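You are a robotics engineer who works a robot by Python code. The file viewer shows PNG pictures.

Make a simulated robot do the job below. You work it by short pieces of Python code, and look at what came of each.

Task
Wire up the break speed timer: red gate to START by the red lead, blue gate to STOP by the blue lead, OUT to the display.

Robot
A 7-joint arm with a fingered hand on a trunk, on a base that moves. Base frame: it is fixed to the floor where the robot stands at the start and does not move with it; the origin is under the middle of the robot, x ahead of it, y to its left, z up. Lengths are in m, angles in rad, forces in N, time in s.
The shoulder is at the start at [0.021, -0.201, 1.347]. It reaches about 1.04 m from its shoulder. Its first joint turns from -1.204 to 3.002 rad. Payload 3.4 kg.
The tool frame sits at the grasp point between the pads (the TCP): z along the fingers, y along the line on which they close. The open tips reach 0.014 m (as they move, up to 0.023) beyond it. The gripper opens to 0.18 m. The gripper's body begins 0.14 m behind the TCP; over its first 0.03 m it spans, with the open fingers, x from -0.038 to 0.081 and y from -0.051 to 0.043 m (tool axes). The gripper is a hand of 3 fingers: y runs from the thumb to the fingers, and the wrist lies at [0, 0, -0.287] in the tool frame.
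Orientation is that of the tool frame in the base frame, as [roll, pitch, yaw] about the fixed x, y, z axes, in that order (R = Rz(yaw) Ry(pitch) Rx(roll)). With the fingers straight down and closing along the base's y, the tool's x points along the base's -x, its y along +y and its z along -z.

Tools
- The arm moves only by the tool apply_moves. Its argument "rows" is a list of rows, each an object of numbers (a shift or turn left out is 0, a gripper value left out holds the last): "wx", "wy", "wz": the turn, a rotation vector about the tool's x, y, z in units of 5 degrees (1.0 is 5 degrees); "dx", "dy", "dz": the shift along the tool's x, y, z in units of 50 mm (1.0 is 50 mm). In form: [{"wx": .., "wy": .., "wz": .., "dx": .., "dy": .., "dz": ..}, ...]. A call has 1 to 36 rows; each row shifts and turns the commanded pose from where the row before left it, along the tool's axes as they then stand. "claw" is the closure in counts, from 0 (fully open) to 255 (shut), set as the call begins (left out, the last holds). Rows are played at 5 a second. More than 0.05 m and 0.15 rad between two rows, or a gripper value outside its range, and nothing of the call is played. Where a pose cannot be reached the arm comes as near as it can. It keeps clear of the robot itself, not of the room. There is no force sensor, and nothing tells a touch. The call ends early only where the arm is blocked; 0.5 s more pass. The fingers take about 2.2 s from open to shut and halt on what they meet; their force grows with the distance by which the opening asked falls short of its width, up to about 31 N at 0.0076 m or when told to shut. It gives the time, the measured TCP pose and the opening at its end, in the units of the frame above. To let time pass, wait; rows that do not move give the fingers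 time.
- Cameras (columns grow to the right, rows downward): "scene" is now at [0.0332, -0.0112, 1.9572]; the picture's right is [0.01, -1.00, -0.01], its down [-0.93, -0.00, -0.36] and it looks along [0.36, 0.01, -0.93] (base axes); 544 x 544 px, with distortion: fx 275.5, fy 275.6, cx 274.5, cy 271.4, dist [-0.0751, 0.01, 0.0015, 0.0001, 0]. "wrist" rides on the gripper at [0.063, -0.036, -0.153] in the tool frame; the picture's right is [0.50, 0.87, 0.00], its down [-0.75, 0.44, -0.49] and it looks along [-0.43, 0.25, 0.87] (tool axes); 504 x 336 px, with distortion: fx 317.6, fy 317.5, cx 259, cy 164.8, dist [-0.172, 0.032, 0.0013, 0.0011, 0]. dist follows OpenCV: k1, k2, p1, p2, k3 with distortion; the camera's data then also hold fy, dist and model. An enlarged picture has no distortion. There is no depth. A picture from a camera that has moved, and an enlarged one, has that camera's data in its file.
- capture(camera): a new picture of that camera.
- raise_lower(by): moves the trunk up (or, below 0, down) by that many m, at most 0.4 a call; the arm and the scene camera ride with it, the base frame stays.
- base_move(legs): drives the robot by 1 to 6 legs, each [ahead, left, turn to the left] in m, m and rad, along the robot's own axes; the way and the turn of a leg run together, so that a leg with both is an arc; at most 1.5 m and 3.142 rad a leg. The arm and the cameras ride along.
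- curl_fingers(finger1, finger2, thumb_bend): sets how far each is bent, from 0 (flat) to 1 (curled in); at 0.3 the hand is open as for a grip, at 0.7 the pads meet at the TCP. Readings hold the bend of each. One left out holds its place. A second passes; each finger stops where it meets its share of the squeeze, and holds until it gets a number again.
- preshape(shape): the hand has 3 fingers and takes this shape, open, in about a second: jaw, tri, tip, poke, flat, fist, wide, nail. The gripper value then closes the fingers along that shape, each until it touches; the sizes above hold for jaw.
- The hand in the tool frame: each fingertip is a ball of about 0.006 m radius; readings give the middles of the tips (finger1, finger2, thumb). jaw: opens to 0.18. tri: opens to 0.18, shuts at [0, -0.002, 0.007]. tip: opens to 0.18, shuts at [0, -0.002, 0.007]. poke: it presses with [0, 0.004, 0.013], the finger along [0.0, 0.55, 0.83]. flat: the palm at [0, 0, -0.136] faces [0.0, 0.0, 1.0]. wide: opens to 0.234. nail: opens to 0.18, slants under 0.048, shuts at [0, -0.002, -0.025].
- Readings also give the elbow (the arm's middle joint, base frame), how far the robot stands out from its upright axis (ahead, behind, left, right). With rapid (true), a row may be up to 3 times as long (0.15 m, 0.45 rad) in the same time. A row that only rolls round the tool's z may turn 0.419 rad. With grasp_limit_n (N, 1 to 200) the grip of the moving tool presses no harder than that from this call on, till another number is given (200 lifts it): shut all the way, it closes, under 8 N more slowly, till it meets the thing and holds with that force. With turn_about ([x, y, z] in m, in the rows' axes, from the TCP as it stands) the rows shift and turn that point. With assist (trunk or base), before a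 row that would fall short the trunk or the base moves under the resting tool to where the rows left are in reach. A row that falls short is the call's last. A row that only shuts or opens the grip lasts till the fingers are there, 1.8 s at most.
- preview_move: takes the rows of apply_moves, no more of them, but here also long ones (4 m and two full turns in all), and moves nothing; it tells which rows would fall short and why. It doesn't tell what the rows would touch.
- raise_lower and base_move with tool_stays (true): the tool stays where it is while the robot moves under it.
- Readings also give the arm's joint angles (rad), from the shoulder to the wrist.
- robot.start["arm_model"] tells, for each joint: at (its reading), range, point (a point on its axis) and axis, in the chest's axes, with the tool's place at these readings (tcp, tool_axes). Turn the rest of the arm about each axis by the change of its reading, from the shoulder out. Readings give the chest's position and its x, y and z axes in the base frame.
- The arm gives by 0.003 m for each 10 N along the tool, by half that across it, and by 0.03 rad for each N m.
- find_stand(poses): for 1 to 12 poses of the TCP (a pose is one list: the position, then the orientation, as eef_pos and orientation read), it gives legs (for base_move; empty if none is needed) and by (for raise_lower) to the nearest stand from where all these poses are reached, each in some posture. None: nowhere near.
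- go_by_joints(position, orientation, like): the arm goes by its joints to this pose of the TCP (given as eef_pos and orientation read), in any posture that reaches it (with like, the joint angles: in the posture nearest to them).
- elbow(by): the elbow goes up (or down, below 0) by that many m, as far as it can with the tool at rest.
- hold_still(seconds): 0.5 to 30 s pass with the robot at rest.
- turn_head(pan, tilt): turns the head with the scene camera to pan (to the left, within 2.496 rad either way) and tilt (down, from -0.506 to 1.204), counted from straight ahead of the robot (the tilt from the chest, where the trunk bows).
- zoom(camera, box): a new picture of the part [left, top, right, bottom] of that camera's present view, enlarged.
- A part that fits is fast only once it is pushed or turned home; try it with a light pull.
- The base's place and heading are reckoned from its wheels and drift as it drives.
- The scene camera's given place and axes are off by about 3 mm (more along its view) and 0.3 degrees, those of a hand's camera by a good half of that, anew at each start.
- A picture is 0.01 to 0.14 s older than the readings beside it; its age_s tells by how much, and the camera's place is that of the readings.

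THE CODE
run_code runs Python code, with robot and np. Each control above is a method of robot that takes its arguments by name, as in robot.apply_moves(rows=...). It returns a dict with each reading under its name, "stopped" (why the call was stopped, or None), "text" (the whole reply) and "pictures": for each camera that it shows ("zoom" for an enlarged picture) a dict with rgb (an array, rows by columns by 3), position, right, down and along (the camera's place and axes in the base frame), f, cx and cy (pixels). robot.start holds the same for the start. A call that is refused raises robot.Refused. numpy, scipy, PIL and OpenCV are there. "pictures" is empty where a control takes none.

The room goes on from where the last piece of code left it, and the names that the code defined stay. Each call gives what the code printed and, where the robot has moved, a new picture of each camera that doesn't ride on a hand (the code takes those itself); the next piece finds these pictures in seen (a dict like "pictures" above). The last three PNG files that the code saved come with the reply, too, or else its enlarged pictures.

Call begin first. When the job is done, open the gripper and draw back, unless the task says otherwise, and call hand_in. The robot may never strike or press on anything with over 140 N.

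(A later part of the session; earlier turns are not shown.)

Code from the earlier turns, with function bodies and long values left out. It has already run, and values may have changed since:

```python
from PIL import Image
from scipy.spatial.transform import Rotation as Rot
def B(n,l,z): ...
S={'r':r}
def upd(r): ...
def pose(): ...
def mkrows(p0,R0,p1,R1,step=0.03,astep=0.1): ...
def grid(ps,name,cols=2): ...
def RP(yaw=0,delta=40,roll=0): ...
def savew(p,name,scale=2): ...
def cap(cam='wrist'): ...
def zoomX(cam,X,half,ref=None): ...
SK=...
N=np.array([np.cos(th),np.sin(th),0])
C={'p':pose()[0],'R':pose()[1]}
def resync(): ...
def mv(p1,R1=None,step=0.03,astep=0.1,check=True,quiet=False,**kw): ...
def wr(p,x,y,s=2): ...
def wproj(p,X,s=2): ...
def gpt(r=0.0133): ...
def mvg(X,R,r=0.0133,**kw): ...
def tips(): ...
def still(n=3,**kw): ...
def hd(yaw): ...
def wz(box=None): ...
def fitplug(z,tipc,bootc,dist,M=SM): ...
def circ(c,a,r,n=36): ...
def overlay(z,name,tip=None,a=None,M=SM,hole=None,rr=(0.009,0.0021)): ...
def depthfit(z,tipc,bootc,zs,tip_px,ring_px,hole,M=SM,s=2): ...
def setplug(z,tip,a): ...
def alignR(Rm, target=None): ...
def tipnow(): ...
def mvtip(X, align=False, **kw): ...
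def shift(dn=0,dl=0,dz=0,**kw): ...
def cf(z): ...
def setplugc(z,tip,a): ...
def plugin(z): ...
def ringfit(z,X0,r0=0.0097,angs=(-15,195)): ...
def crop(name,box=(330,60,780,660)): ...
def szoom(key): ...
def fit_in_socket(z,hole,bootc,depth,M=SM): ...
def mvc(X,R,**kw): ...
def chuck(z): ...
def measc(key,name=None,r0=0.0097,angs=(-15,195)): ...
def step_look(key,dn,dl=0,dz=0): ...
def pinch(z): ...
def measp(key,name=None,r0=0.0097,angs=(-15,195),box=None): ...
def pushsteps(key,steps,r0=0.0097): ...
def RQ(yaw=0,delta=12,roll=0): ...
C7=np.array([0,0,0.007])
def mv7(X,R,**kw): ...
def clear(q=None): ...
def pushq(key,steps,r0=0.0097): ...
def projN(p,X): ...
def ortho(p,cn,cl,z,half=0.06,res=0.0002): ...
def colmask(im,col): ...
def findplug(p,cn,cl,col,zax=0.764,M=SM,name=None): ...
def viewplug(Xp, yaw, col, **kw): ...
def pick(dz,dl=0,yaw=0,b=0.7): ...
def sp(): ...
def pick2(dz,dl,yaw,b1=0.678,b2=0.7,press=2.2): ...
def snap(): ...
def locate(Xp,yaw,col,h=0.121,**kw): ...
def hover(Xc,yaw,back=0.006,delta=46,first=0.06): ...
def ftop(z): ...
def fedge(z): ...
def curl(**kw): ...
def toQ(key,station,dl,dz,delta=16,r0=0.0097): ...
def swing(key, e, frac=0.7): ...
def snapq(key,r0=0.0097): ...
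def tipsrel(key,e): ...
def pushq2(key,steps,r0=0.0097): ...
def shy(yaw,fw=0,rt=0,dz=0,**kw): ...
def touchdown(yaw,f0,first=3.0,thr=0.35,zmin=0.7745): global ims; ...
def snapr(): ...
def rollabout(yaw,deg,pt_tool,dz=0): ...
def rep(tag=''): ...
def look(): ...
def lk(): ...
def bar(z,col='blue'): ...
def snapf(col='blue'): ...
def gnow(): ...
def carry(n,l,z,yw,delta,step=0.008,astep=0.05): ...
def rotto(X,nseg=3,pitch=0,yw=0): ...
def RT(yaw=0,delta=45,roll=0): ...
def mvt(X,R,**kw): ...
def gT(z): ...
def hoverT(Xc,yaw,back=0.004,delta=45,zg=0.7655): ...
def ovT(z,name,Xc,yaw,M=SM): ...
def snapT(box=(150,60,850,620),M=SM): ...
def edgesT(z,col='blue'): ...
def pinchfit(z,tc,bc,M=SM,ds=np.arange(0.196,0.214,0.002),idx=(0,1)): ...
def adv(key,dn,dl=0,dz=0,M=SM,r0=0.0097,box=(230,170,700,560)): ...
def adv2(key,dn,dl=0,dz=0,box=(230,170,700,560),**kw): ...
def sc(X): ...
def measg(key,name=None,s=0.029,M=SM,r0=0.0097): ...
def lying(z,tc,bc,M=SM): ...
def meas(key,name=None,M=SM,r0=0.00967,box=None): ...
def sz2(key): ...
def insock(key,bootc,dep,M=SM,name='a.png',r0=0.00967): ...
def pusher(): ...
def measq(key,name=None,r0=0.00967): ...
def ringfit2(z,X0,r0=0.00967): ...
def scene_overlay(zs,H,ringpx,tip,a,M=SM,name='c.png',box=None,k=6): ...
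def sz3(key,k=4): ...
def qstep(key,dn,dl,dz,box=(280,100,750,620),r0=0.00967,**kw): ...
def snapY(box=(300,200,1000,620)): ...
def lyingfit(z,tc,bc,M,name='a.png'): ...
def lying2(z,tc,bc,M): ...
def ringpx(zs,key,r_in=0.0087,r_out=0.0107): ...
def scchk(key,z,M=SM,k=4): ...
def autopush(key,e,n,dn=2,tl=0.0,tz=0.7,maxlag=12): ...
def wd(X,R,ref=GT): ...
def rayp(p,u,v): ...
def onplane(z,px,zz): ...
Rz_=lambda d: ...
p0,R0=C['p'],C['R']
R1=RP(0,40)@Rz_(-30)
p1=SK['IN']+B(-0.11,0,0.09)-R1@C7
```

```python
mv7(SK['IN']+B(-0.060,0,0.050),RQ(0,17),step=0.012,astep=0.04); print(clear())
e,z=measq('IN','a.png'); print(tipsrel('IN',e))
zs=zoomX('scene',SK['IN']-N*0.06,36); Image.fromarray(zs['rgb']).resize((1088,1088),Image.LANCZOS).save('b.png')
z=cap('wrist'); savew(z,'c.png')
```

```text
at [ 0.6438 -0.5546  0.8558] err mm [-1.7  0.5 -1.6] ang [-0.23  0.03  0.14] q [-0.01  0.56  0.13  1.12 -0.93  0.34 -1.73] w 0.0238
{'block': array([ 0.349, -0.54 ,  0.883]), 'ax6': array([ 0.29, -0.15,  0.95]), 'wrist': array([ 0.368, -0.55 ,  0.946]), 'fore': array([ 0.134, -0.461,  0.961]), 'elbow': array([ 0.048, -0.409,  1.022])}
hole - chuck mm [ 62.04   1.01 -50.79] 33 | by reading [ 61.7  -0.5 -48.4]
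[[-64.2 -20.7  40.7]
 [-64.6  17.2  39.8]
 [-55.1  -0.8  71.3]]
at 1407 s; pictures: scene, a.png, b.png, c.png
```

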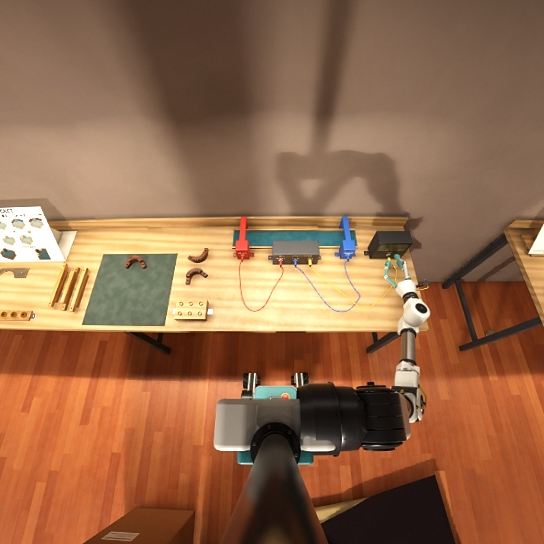

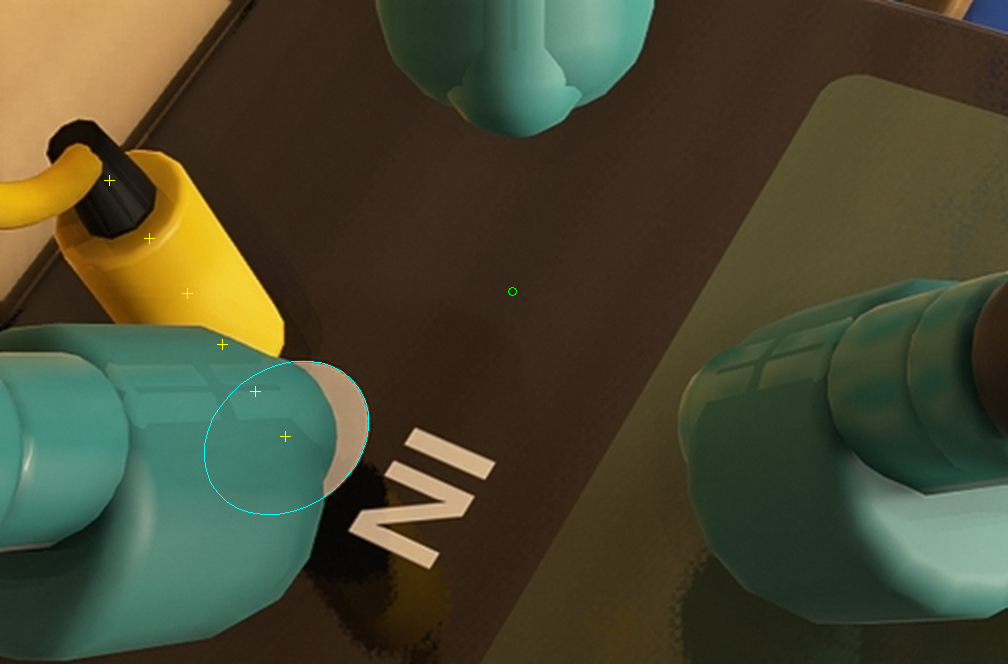

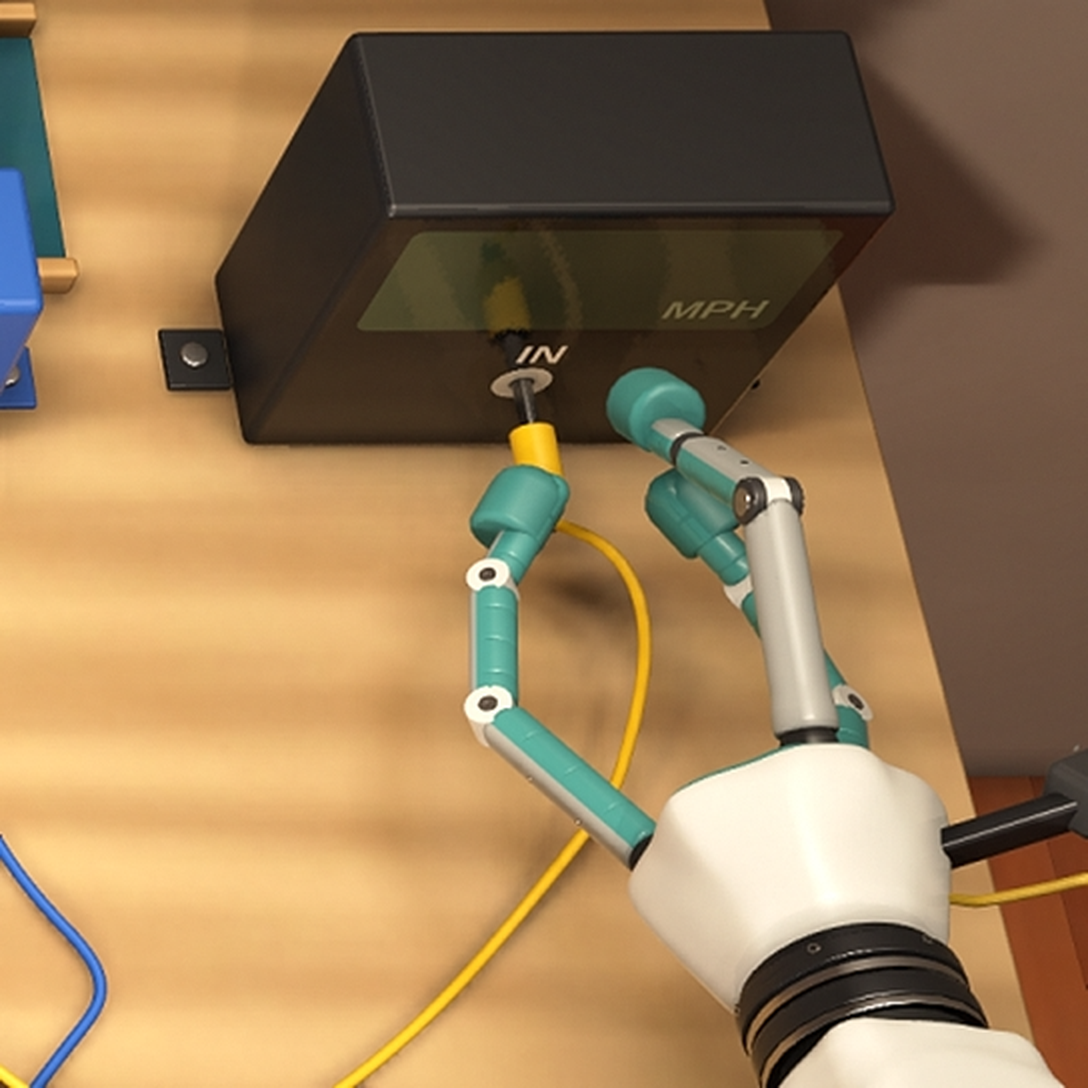

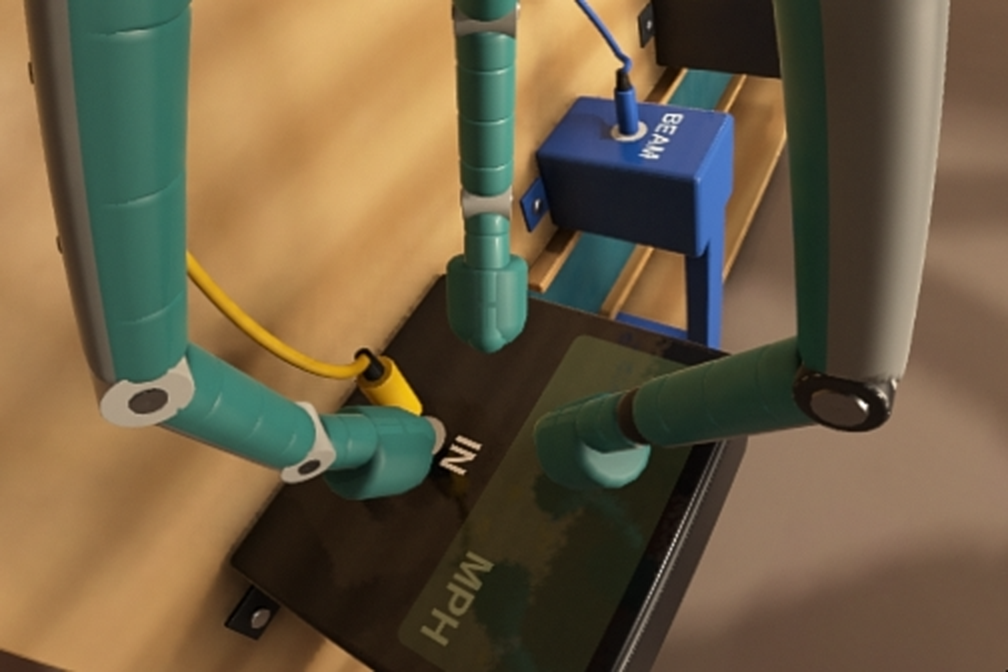

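```python
ims=[]; ims2=[]; bx=(150,60,800,620)
e,z=qstep('IN',e[0]-56,e[1]+1.0,e[2]+26,box=bx,step=0.006)
e,z=qstep('IN',e[0]-55,e[1]+0.5,e[2]+15,box=bx)
grid(ims,'a.png',2); grid(ims2,'b.png',2); print(clear())
```

```text
hole - chuck mm [ 53.53  -1.23 -25.36] 71 | by reading [ 54.6  -0.9 -24.3]
   lag [-0.7 -1.1 -0.9] tips rel [[-55.7, -18.4, 15.2], [-56.1, 19.5, 14.3], [-46.6, 1.4, 45.8]] [0.63, 0.63, 0.63]
hole - chuck mm [ 56.33  -0.29 -16.16] 70 | by reading [ 57.3  -3.  -15.5]
   lag [-1.9  1.7  0.7] tips rel [[-58.5, -19.4, 6.0], [-58.9, 18.5, 5.1], [-49.4, 0.5, 36.6]] [0.63, 0.63, 0.63]
{'block': array([ 0.355, -0.529,  0.85 ]), 'ax6': array([ 0.28, -0.29,  0.92]), 'wrist': array([ 0.373, -0.548,  0.911]), 'fore': array([ 0.151, -0.437,  0.941]), 'elbow': array([ 0.071, -0.384,  1.01 ])}
at 1410 s; pictures: scene, a.png, b.png
```

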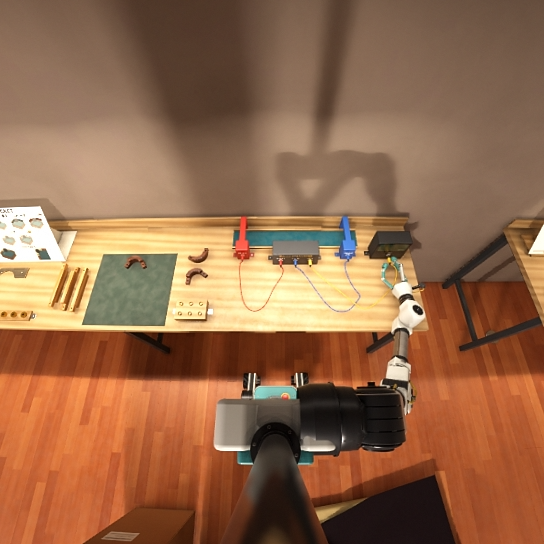

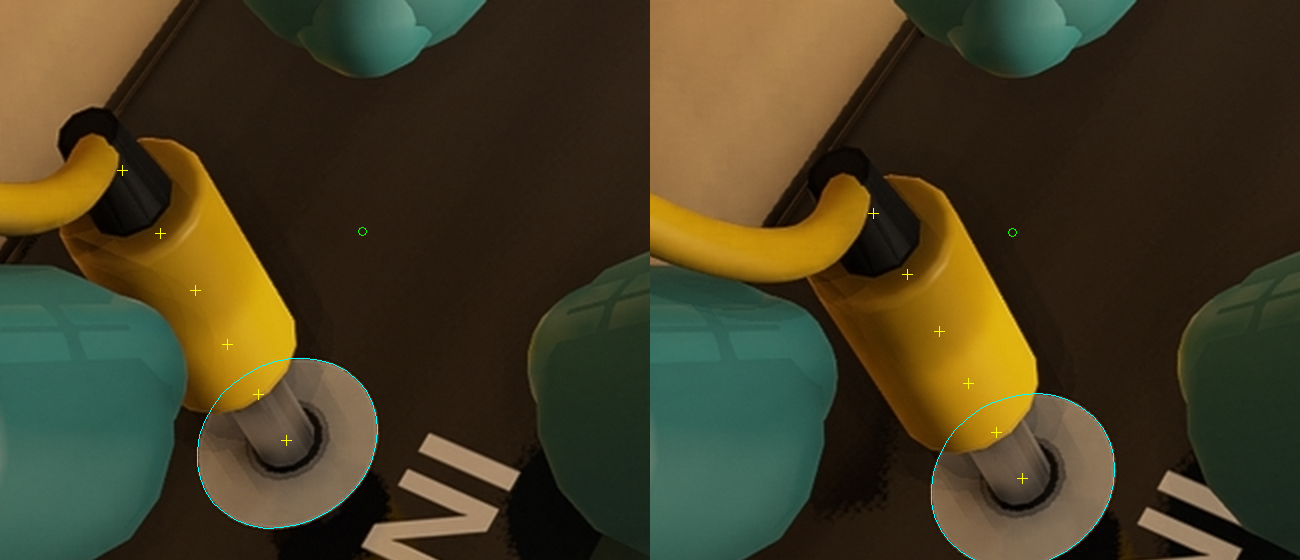

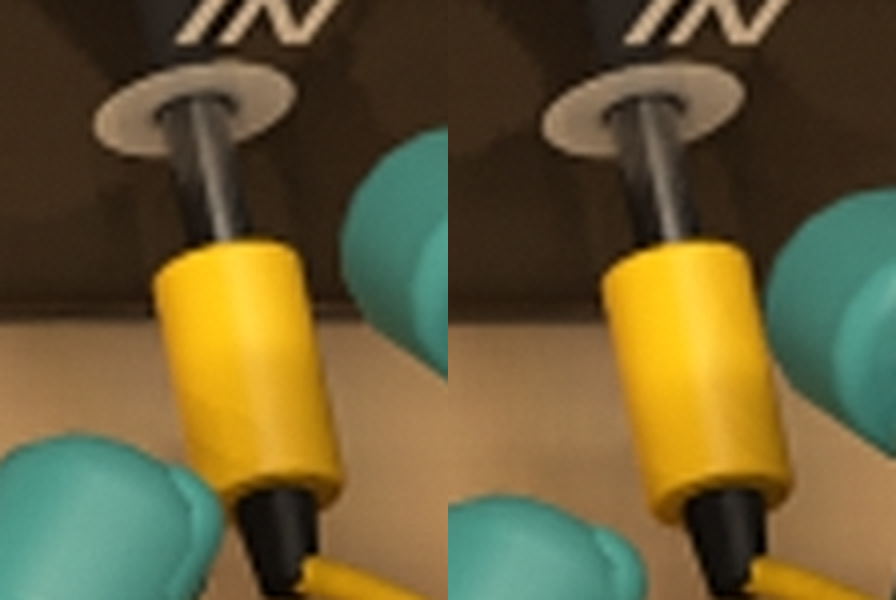

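```python
ims=[]; ims2=[]; bx=(200,100,750,664)
e,z=qstep('IN',e[0]-55,e[1],e[2]+9,box=bx)
e,z=qstep('IN',e[0]-54.5,e[1],e[2]+4,box=bx)
e,z=qstep('IN',e[0]-54.5,e[1],e[2]+0,box=bx)
grid(ims,'a.png',3); grid(ims2,'b.png',3); print(clear())
```

```text
hole - chuck mm [53.87  0.08 -8.14] 69 | by reading [54.6 -2.3 -8.2]
   lag [-0.5  1.3  0.5] tips rel [[-56.0, -19.7, -2.0], [-56.4, 18.2, -2.9], [-47.0, 0.1, 28.6]] [0.63, 0.63, 0.63]
hole - chuck mm [56.76 -0.11 -4.43] 37 | by reading [55.2 -1.8 -3. ]
   lag [-0.5  0.7 -0.6] tips rel [[-58.9, -19.5, -5.7], [-59.3, 18.4, -6.6], [-49.9, 0.3, 24.9]] [0.63, 0.63, 0.63]
hole - chuck mm [53.39 -0.35  0.02] 25 | by reading [53.3 -1.3  1.7]
   lag [-0.9  0.3 -0.8] tips rel [[-55.5, -19.3, -10.2], [-55.9, 18.6, -11.0], [-46.5, 0.6, 20.5]] [0.63, 0.63, 0.63]
{'block': array([ 0.358, -0.524,  0.835]), 'ax6': array([ 0.27, -0.36,  0.89]), 'wrist': array([ 0.376, -0.548,  0.894]), 'fore': array([ 0.16 , -0.427,  0.934]), 'elbow': array([ 0.084, -0.374,  1.007])}
at 1412 s; pictures: scene, a.png, b.png
```

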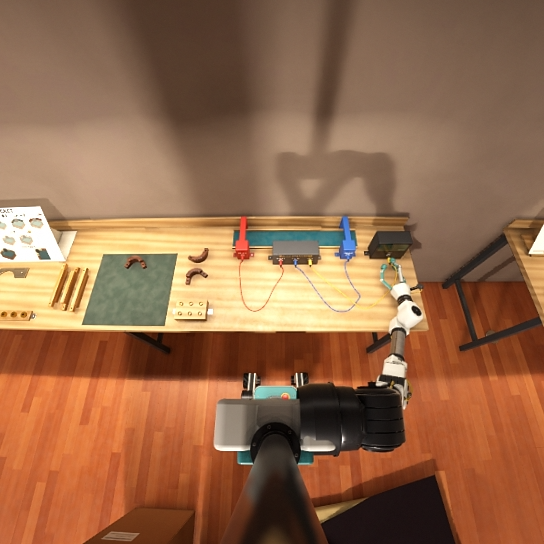

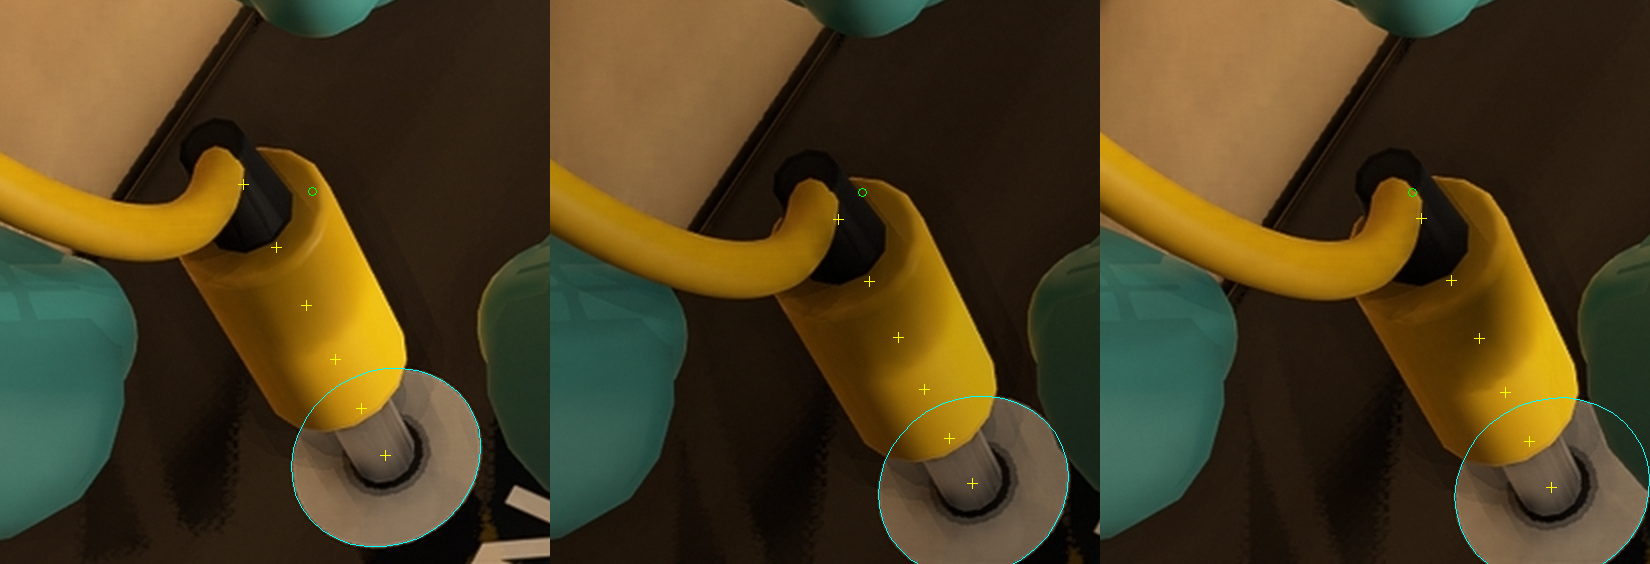

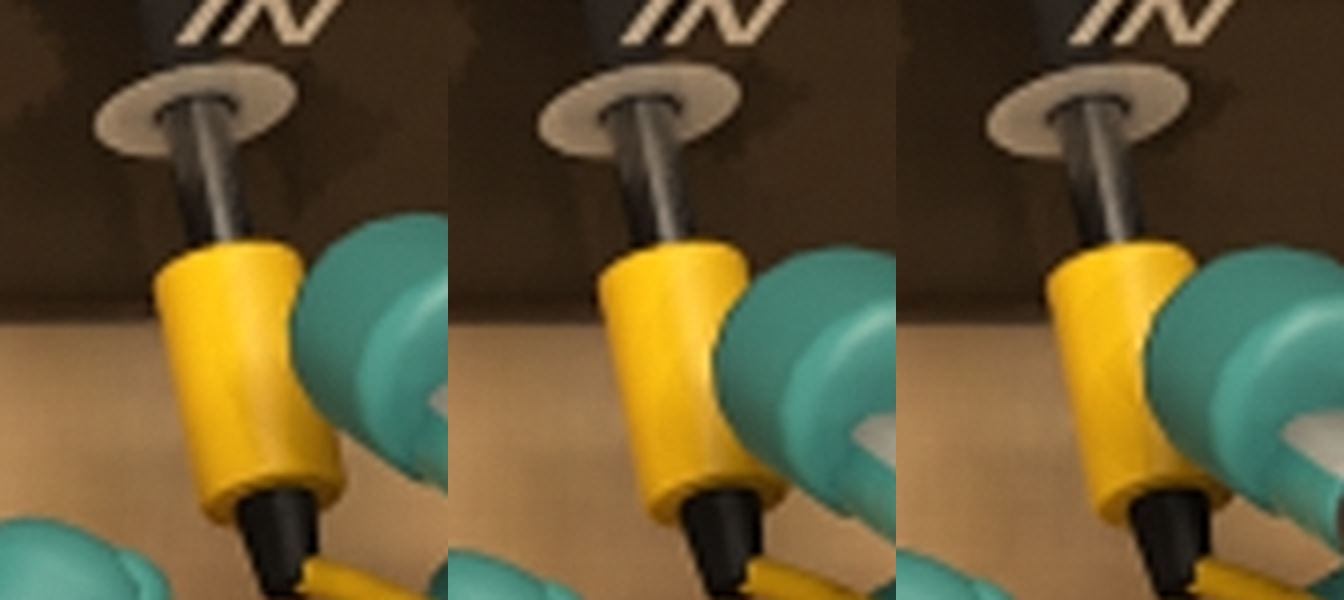

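```python
ims=[]; ims2=[]
shift(-0.5,-0.2,-0.7,quiet=True)
still(1,grasp_limit_n=6)
curl(finger1=0.672,finger2=0.672,thumb_bend=0.665); rep()
e,z=qstep('IN',0,0,0,box=bx)
curl(finger1=0.692,finger2=0.692,thumb_bend=0.686); rep()
e,z=qstep('IN',0,0,0,box=bx)
grid(ims,'a.png',2); grid(ims2,'b.png',2)
```

```text
fingers [0.67, 0.67, 0.66] [[0.0116, 0.0071, 0.0065], [-0.012, 0.007, 0.0076], [-0.0002, -0.0155, 0.0069]] sp 25.5 w 0.0105
hole - chuck mm [53.55 -0.18  0.47] 27 | by reading [53.4 -1.1  1.8]
   lag [-0.5  0.3 -0.2] tips rel [[-56.1, -11.5, -7.1], [-55.1, 12.1, -7.4], [-49.1, 0.4, 14.4]] [0.67, 0.67, 0.66]
 fingers [0.69, 0.69, 0.68] [[0.0081, 0.0049, 0.0087], [-0.0081, 0.0047, 0.0084], [-0.0004, -0.0111, 0.0087]] sp 18.1 w 0.0031
hole - chuck mm [53.54 -0.18  0.43] 31 | by reading [53.4 -1.1  1.8]
   lag [-0.5  0.3 -0.2] tips rel [[-53.3, -7.9, -5.6], [-53.6, 8.3, -5.4], [-48.7, 0.6, 9.7]] [0.69, 0.69, 0.68]
at 1415 s; pictures: scene, a.png, b.png
```

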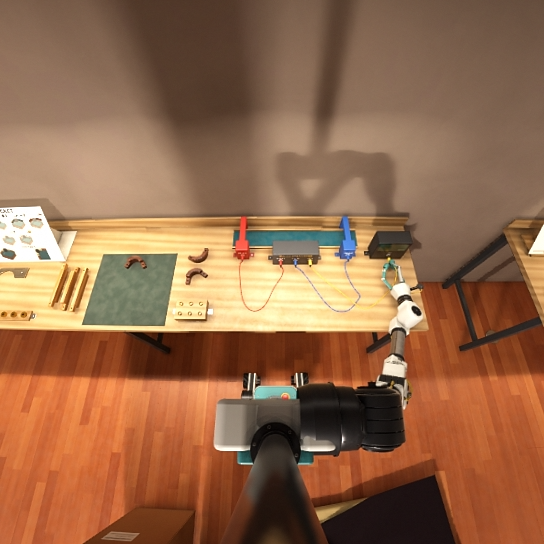

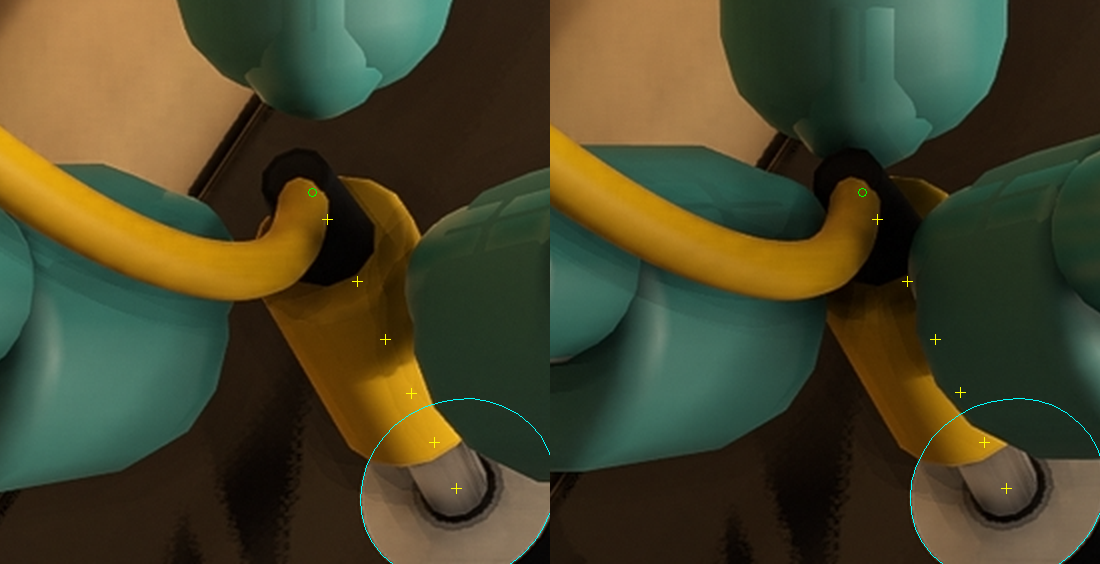

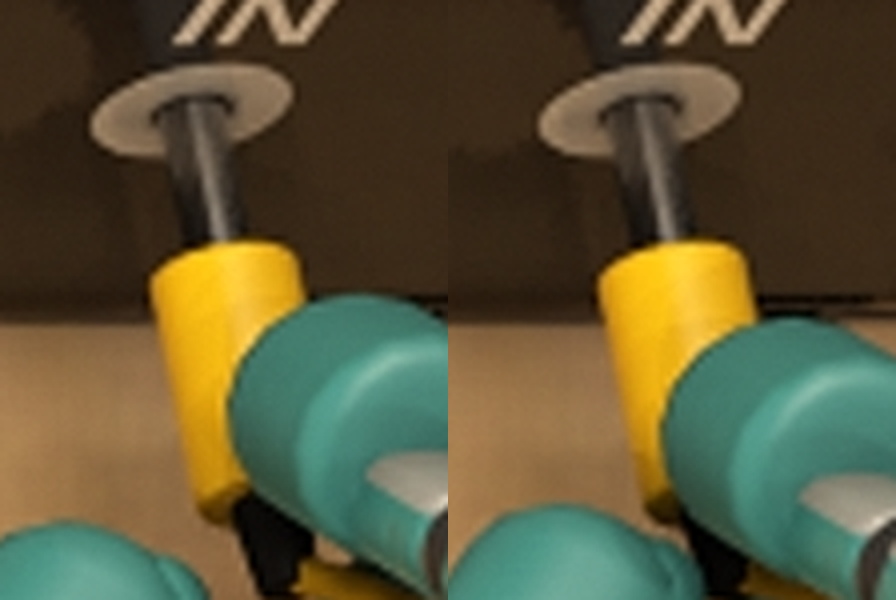

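```python
ims=[]; ims2=[]
still(1,grasp_limit_n=20)
for i in range(5):
    e,z=qstep('IN',2,np.clip(0.5*e[1],-.4,.4),np.clip(0.5*e[2],-.4,.4),box=bx)
grid(ims[1:],'a.png',4); grid(ims2[1:],'b.png',4)
```

```text
hole - chuck mm [53.78  0.47  0.21] 31 | by reading [52.7 -1.2  1.3]
   lag [-1.7  0.5  0.1] tips rel [[-53.6, -8.6, -5.4], [-53.8, 7.6, -5.1], [-48.9, -0.0, 9.9]] [0.69, 0.69, 0.68]
hole - chuck mm [52.7   1.03 -0.3 ] 36 | by reading [50.8 -0.7  1.2]
   lag [-1.8 -0.2  0.1] tips rel [[-53.9, -8.7, -4.2], [-53.5, 5.2, -3.9], [-50.2, -1.3, 11.3]] [0.69, 0.69, 0.68]
hole - chuck mm [48.96 -0.23  0.08] 38 | by reading [48.6 -0.8  0.4]
   lag [-1.6 -0.5  1. ] tips rel [[-50.9, -7.9, -5.8], [-50.5, 9.0, -5.3], [-47.8, 0.1, 9.9]] [0.68, 0.68, 0.67]
hole - chuck mm [48.27  0.19  1.82] 33 | by reading [47.6 -1.7  2.7]
   lag [-2.6  0.5 -1.3] tips rel [[-49.3, -9.8, -4.2], [-48.2, 6.8, -6.7], [-41.8, -0.5, 11.6]] [0.69, 0.69, 0.67]
hole - chuck mm [46.16 -0.14  1.04] 42 | by reading [46.9 -1.1  0.8]
   lag [-4.  -0.2  0.2] tips rel [[-47.1, -8.2, -7.9], [-48.6, 8.9, -5.9], [-43.7, 0.2, 8.4]] [0.68, 0.68, 0.68]
at 1419 s; pictures: scene, b.png
```

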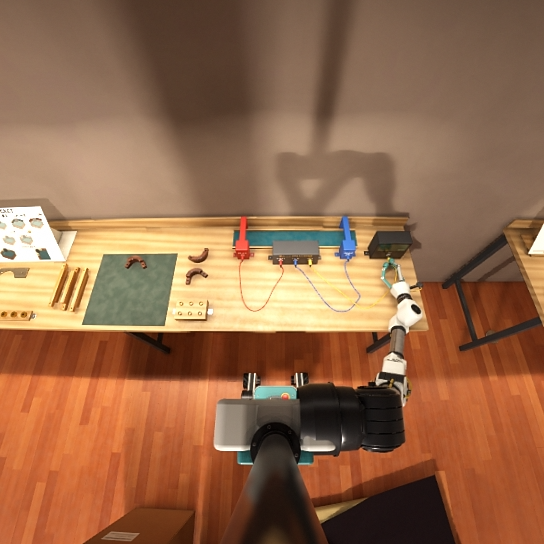

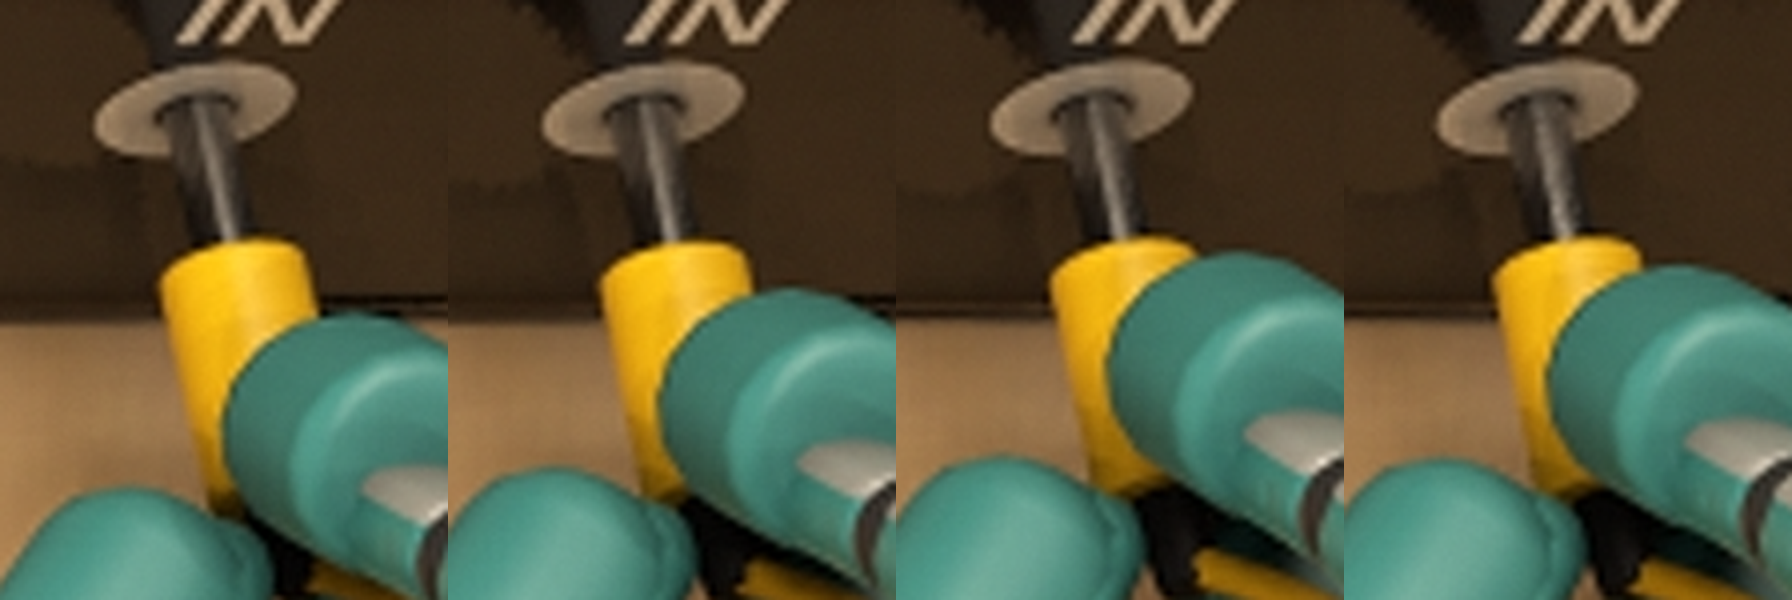

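```python
grid(ims[1:],'a.png',2)
```

```text
at 1419 s; pictures: a.png
```

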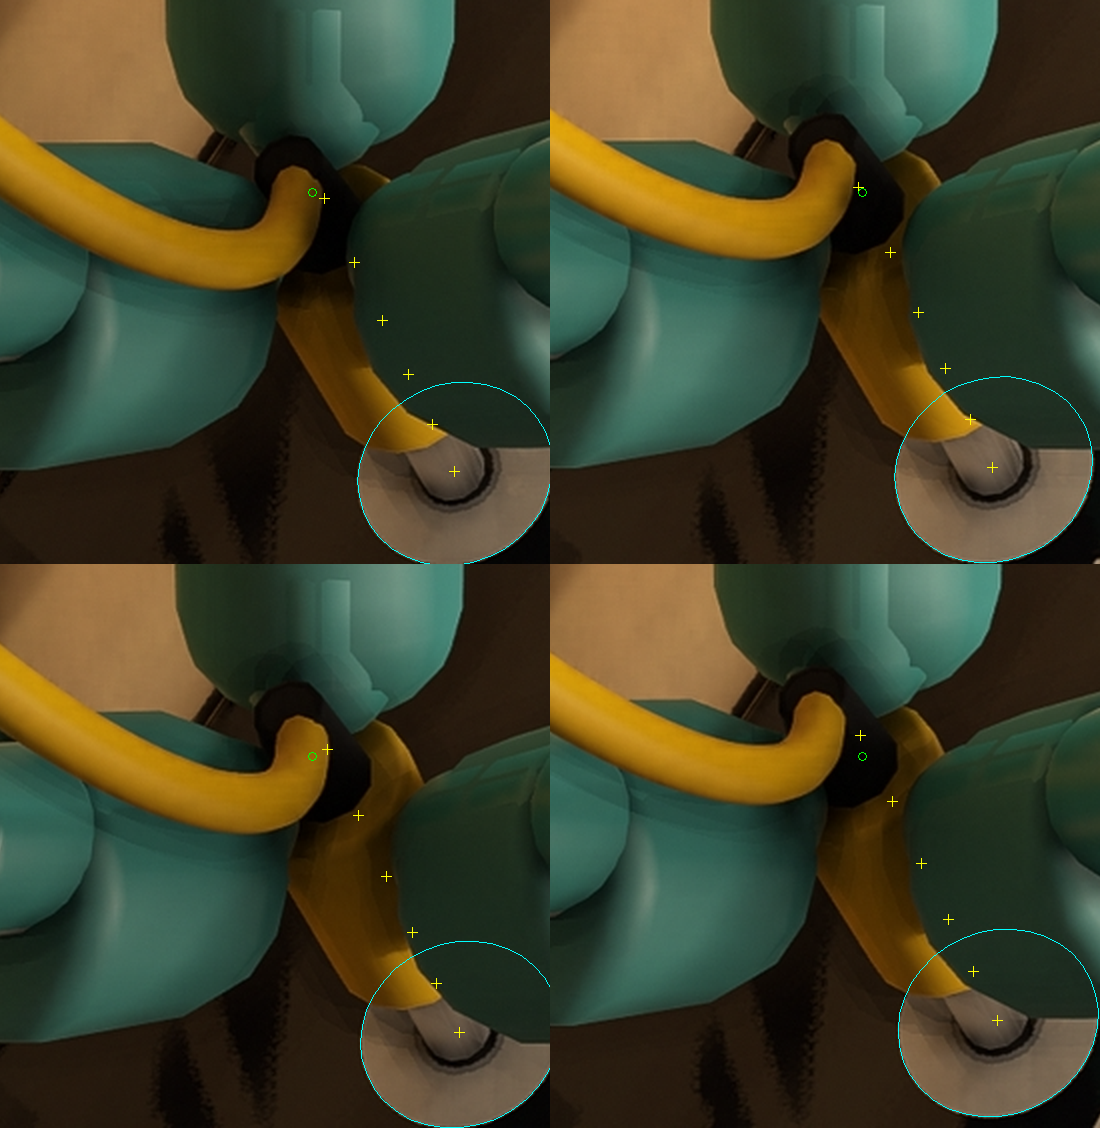

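```python
ims=[]; ims2=[]
for i in range(3):
    e,z=qstep('IN',1.7,np.clip(0.5*e[1],-.4,.4),np.clip(0.5*(e[2]),-.4,.6),box=bx)
    if (pose()[0]-C['p'])@N*1000<-7: break
grid(ims,'a.png',3); grid(ims2,'b.png',3)
```

```text
hole - chuck mm [43.33 -0.9   1.35] 43 | by reading [44.8 -3.4  1.6]
   lag [-3.5  2.1 -1.2] tips rel [[-43.9, -8.1, -4.0], [-45.6, 6.9, -8.7], [-36.3, 1.8, 11.1]] [0.69, 0.69, 0.69]
hole - chuck mm [42.54 -0.17  0.61] 44 | by reading [42.7 -1.7  1.8]
   lag [-3.1  0.9 -2. ] tips rel [[-43.0, -7.7, -4.1], [-43.7, 6.1, -8.0], [-37.5, 0.4, 10.8]] [0.69, 0.69, 0.68]
hole - chuck mm [42.3   1.17 -0.83] 41 | by reading [40.1 -0.8 -0.4]
   lag [-2.2  0.1 -0.1] tips rel [[-44.3, -8.8, -4.4], [-42.0, 12.0, 0.8], [-39.1, -0.5, 11.3]] [0.69, 0.68, 0.68]
at 1421 s; pictures: scene, a.png, b.png
```

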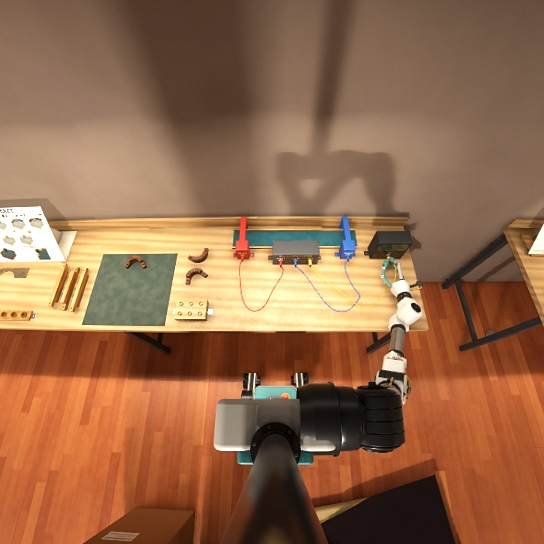

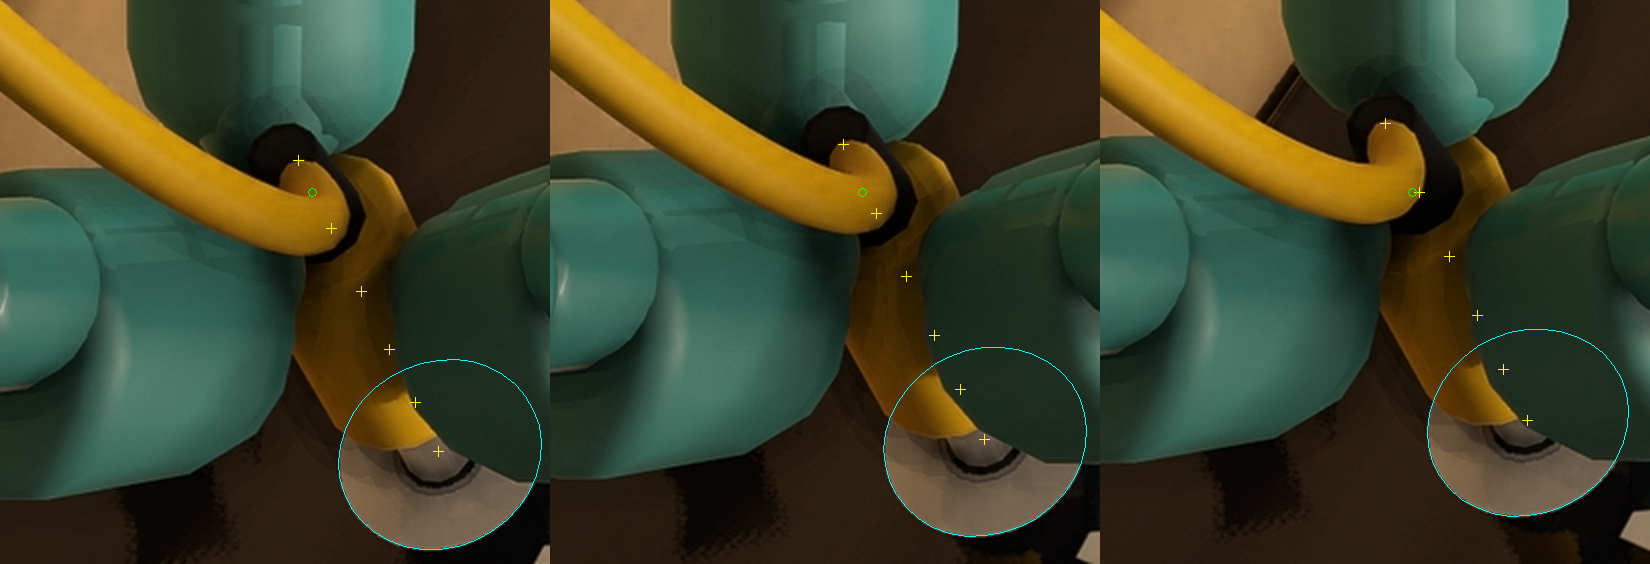

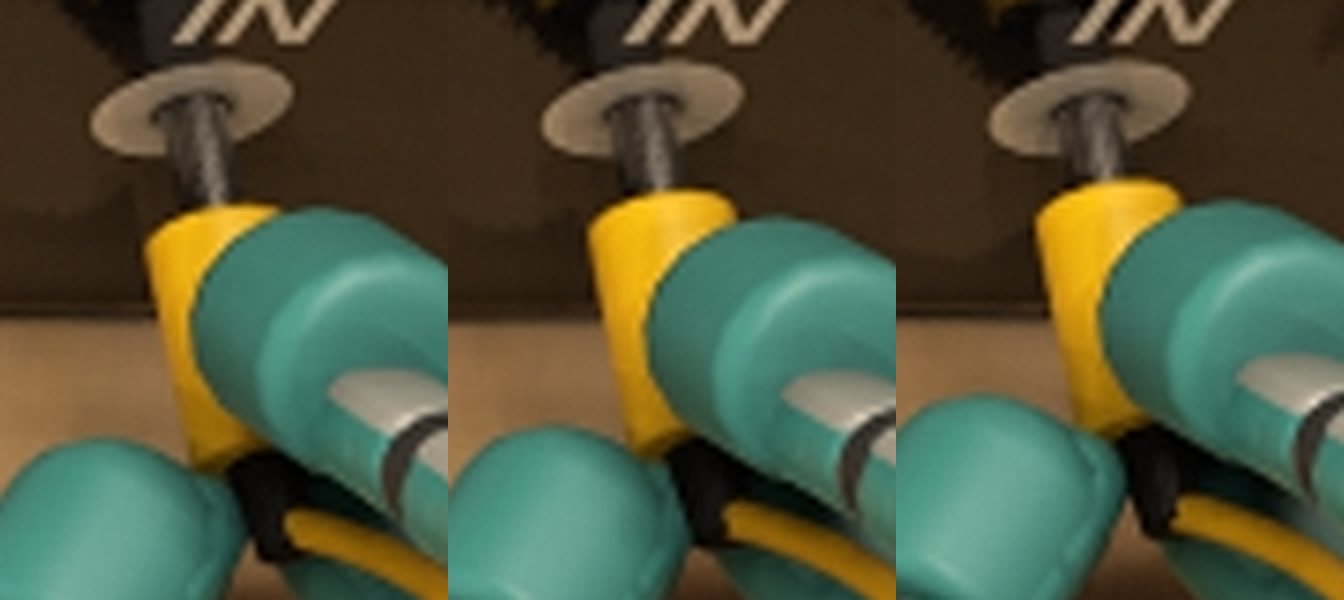

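```python
ims=[]; ims2=[]
for i in range(2):
    e,z=qstep('IN',1.7,np.clip(0.5*e[1],-.4,.4),np.clip(0.5*(e[2]),-.4,.6),box=bx)
    if (pose()[0]-C['p'])@N*1000<-7: break
grid(ims,'a.png',2); grid(ims2,'b.png',2)
```

```text
hole - chuck mm [37.98 -0.13  1.27] 39 | by reading [37.6 -0.6  2.2]
   lag [-1.4 -0.5 -2.3] tips rel [[-37.8, -10.6, -2.3], [-39.2, 6.2, -11.6], [-30.7, -0.4, 13.1]] [0.69, 0.68, 0.68]
hole - chuck mm [34.34 -0.26 -2.16] 39 | by reading [34.4 -1.7 -1.8]
   lag [0.1 0.7 1.1] tips rel [[-39.4, -5.8, -11.8], [-35.7, 14.3, 4.2], [-33.1, 1.0, 10.0]] [0.67, 0.68, 0.68]
at 1423 s; pictures: scene, a.png, b.png
```

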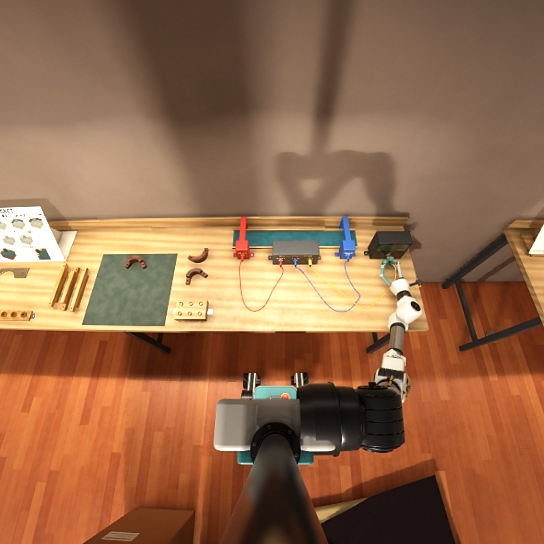

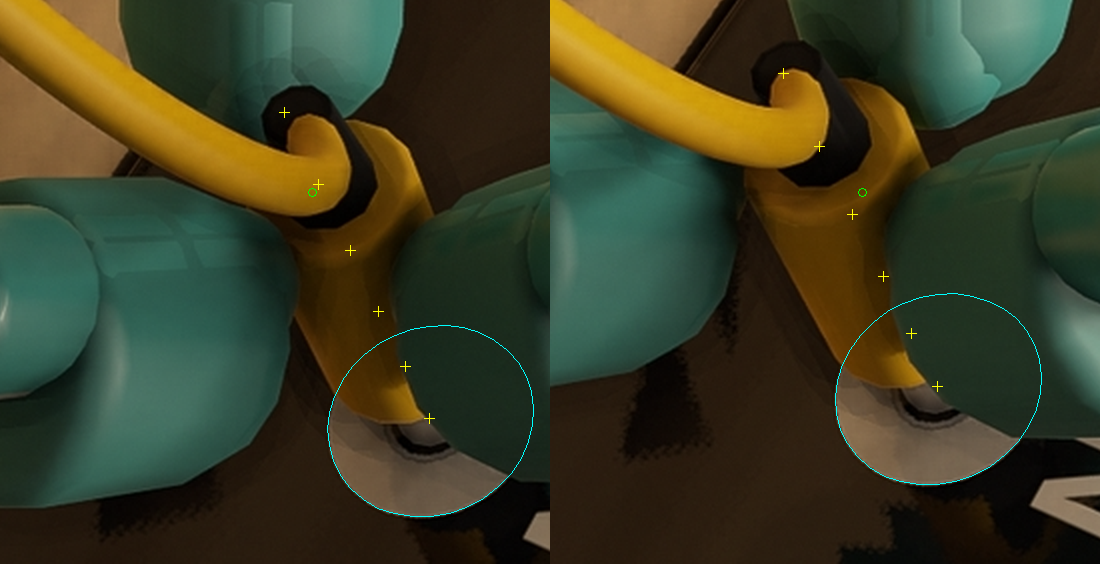

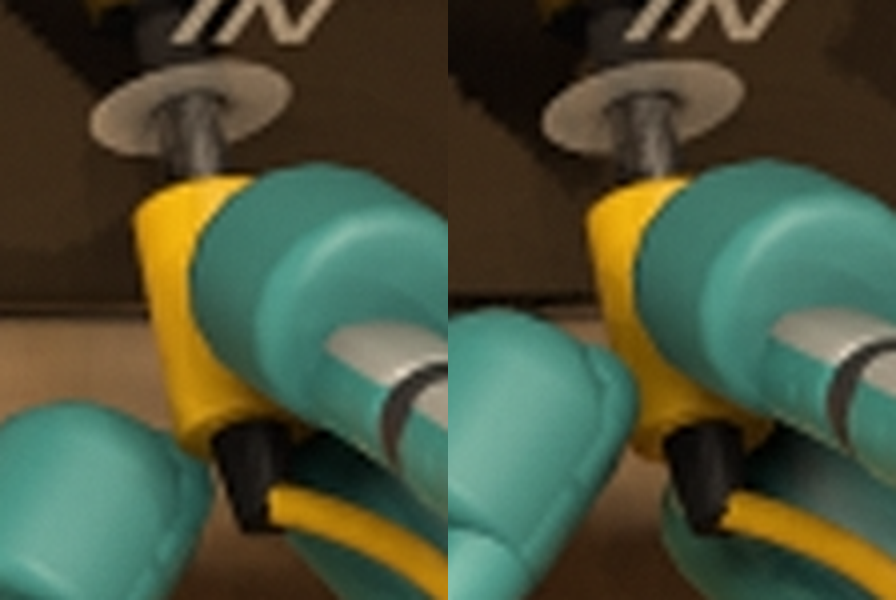

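```python
ims=[]; ims2=[]
shift(0,0,-0.5,quiet=True)
curl(finger1=0.636,finger2=0.636,thumb_bend=0.636); rep()
e,z=qstep('IN',0,0,0,box=bx)
e,z=qstep('IN',e[0]-47,e[1],e[2]+1,box=bx)
grid(ims,'a.png',2)
zs=zoomX('scene',SK['IN']-N*0.06,30); Image.fromarray(zs['rgb']).resize((1088,1088),Image.LANCZOS).save('b.png')
z=cap('wrist'); savew(z,'c.png')
```

```text
fingers [0.63, 0.63, 0.63] [[0.0204, 0.0114, 0.0082], [-0.0193, 0.011, 0.0069], [0.0002, -0.0225, 0.0073]] sp 39.5 w 0.023
hole - chuck mm [36.1   0.48 -0.72] 43 | by reading [35.5 -1.3  1.3]
   lag [-1.   0.3 -1.5] tips rel [[-38.2, -20.9, -10.5], [-39.5, 18.8, -9.8], [-29.2, -0.6, 22.2]] [0.63, 0.63, 0.63]
hole - chuck mm [46.1   0.5  -0.57] 42 | by reading [46.7 -1.1 -0.4]
   lag [-1.3 -0.4 -0. ] tips rel [[-48.6, -19.2, -10.3], [-49.4, 18.8, -10.0], [-39.2, -0.6, 22.0]] [0.63, 0.63, 0.63]
at 1426 s; pictures: scene, a.png, b.png, c.png
```

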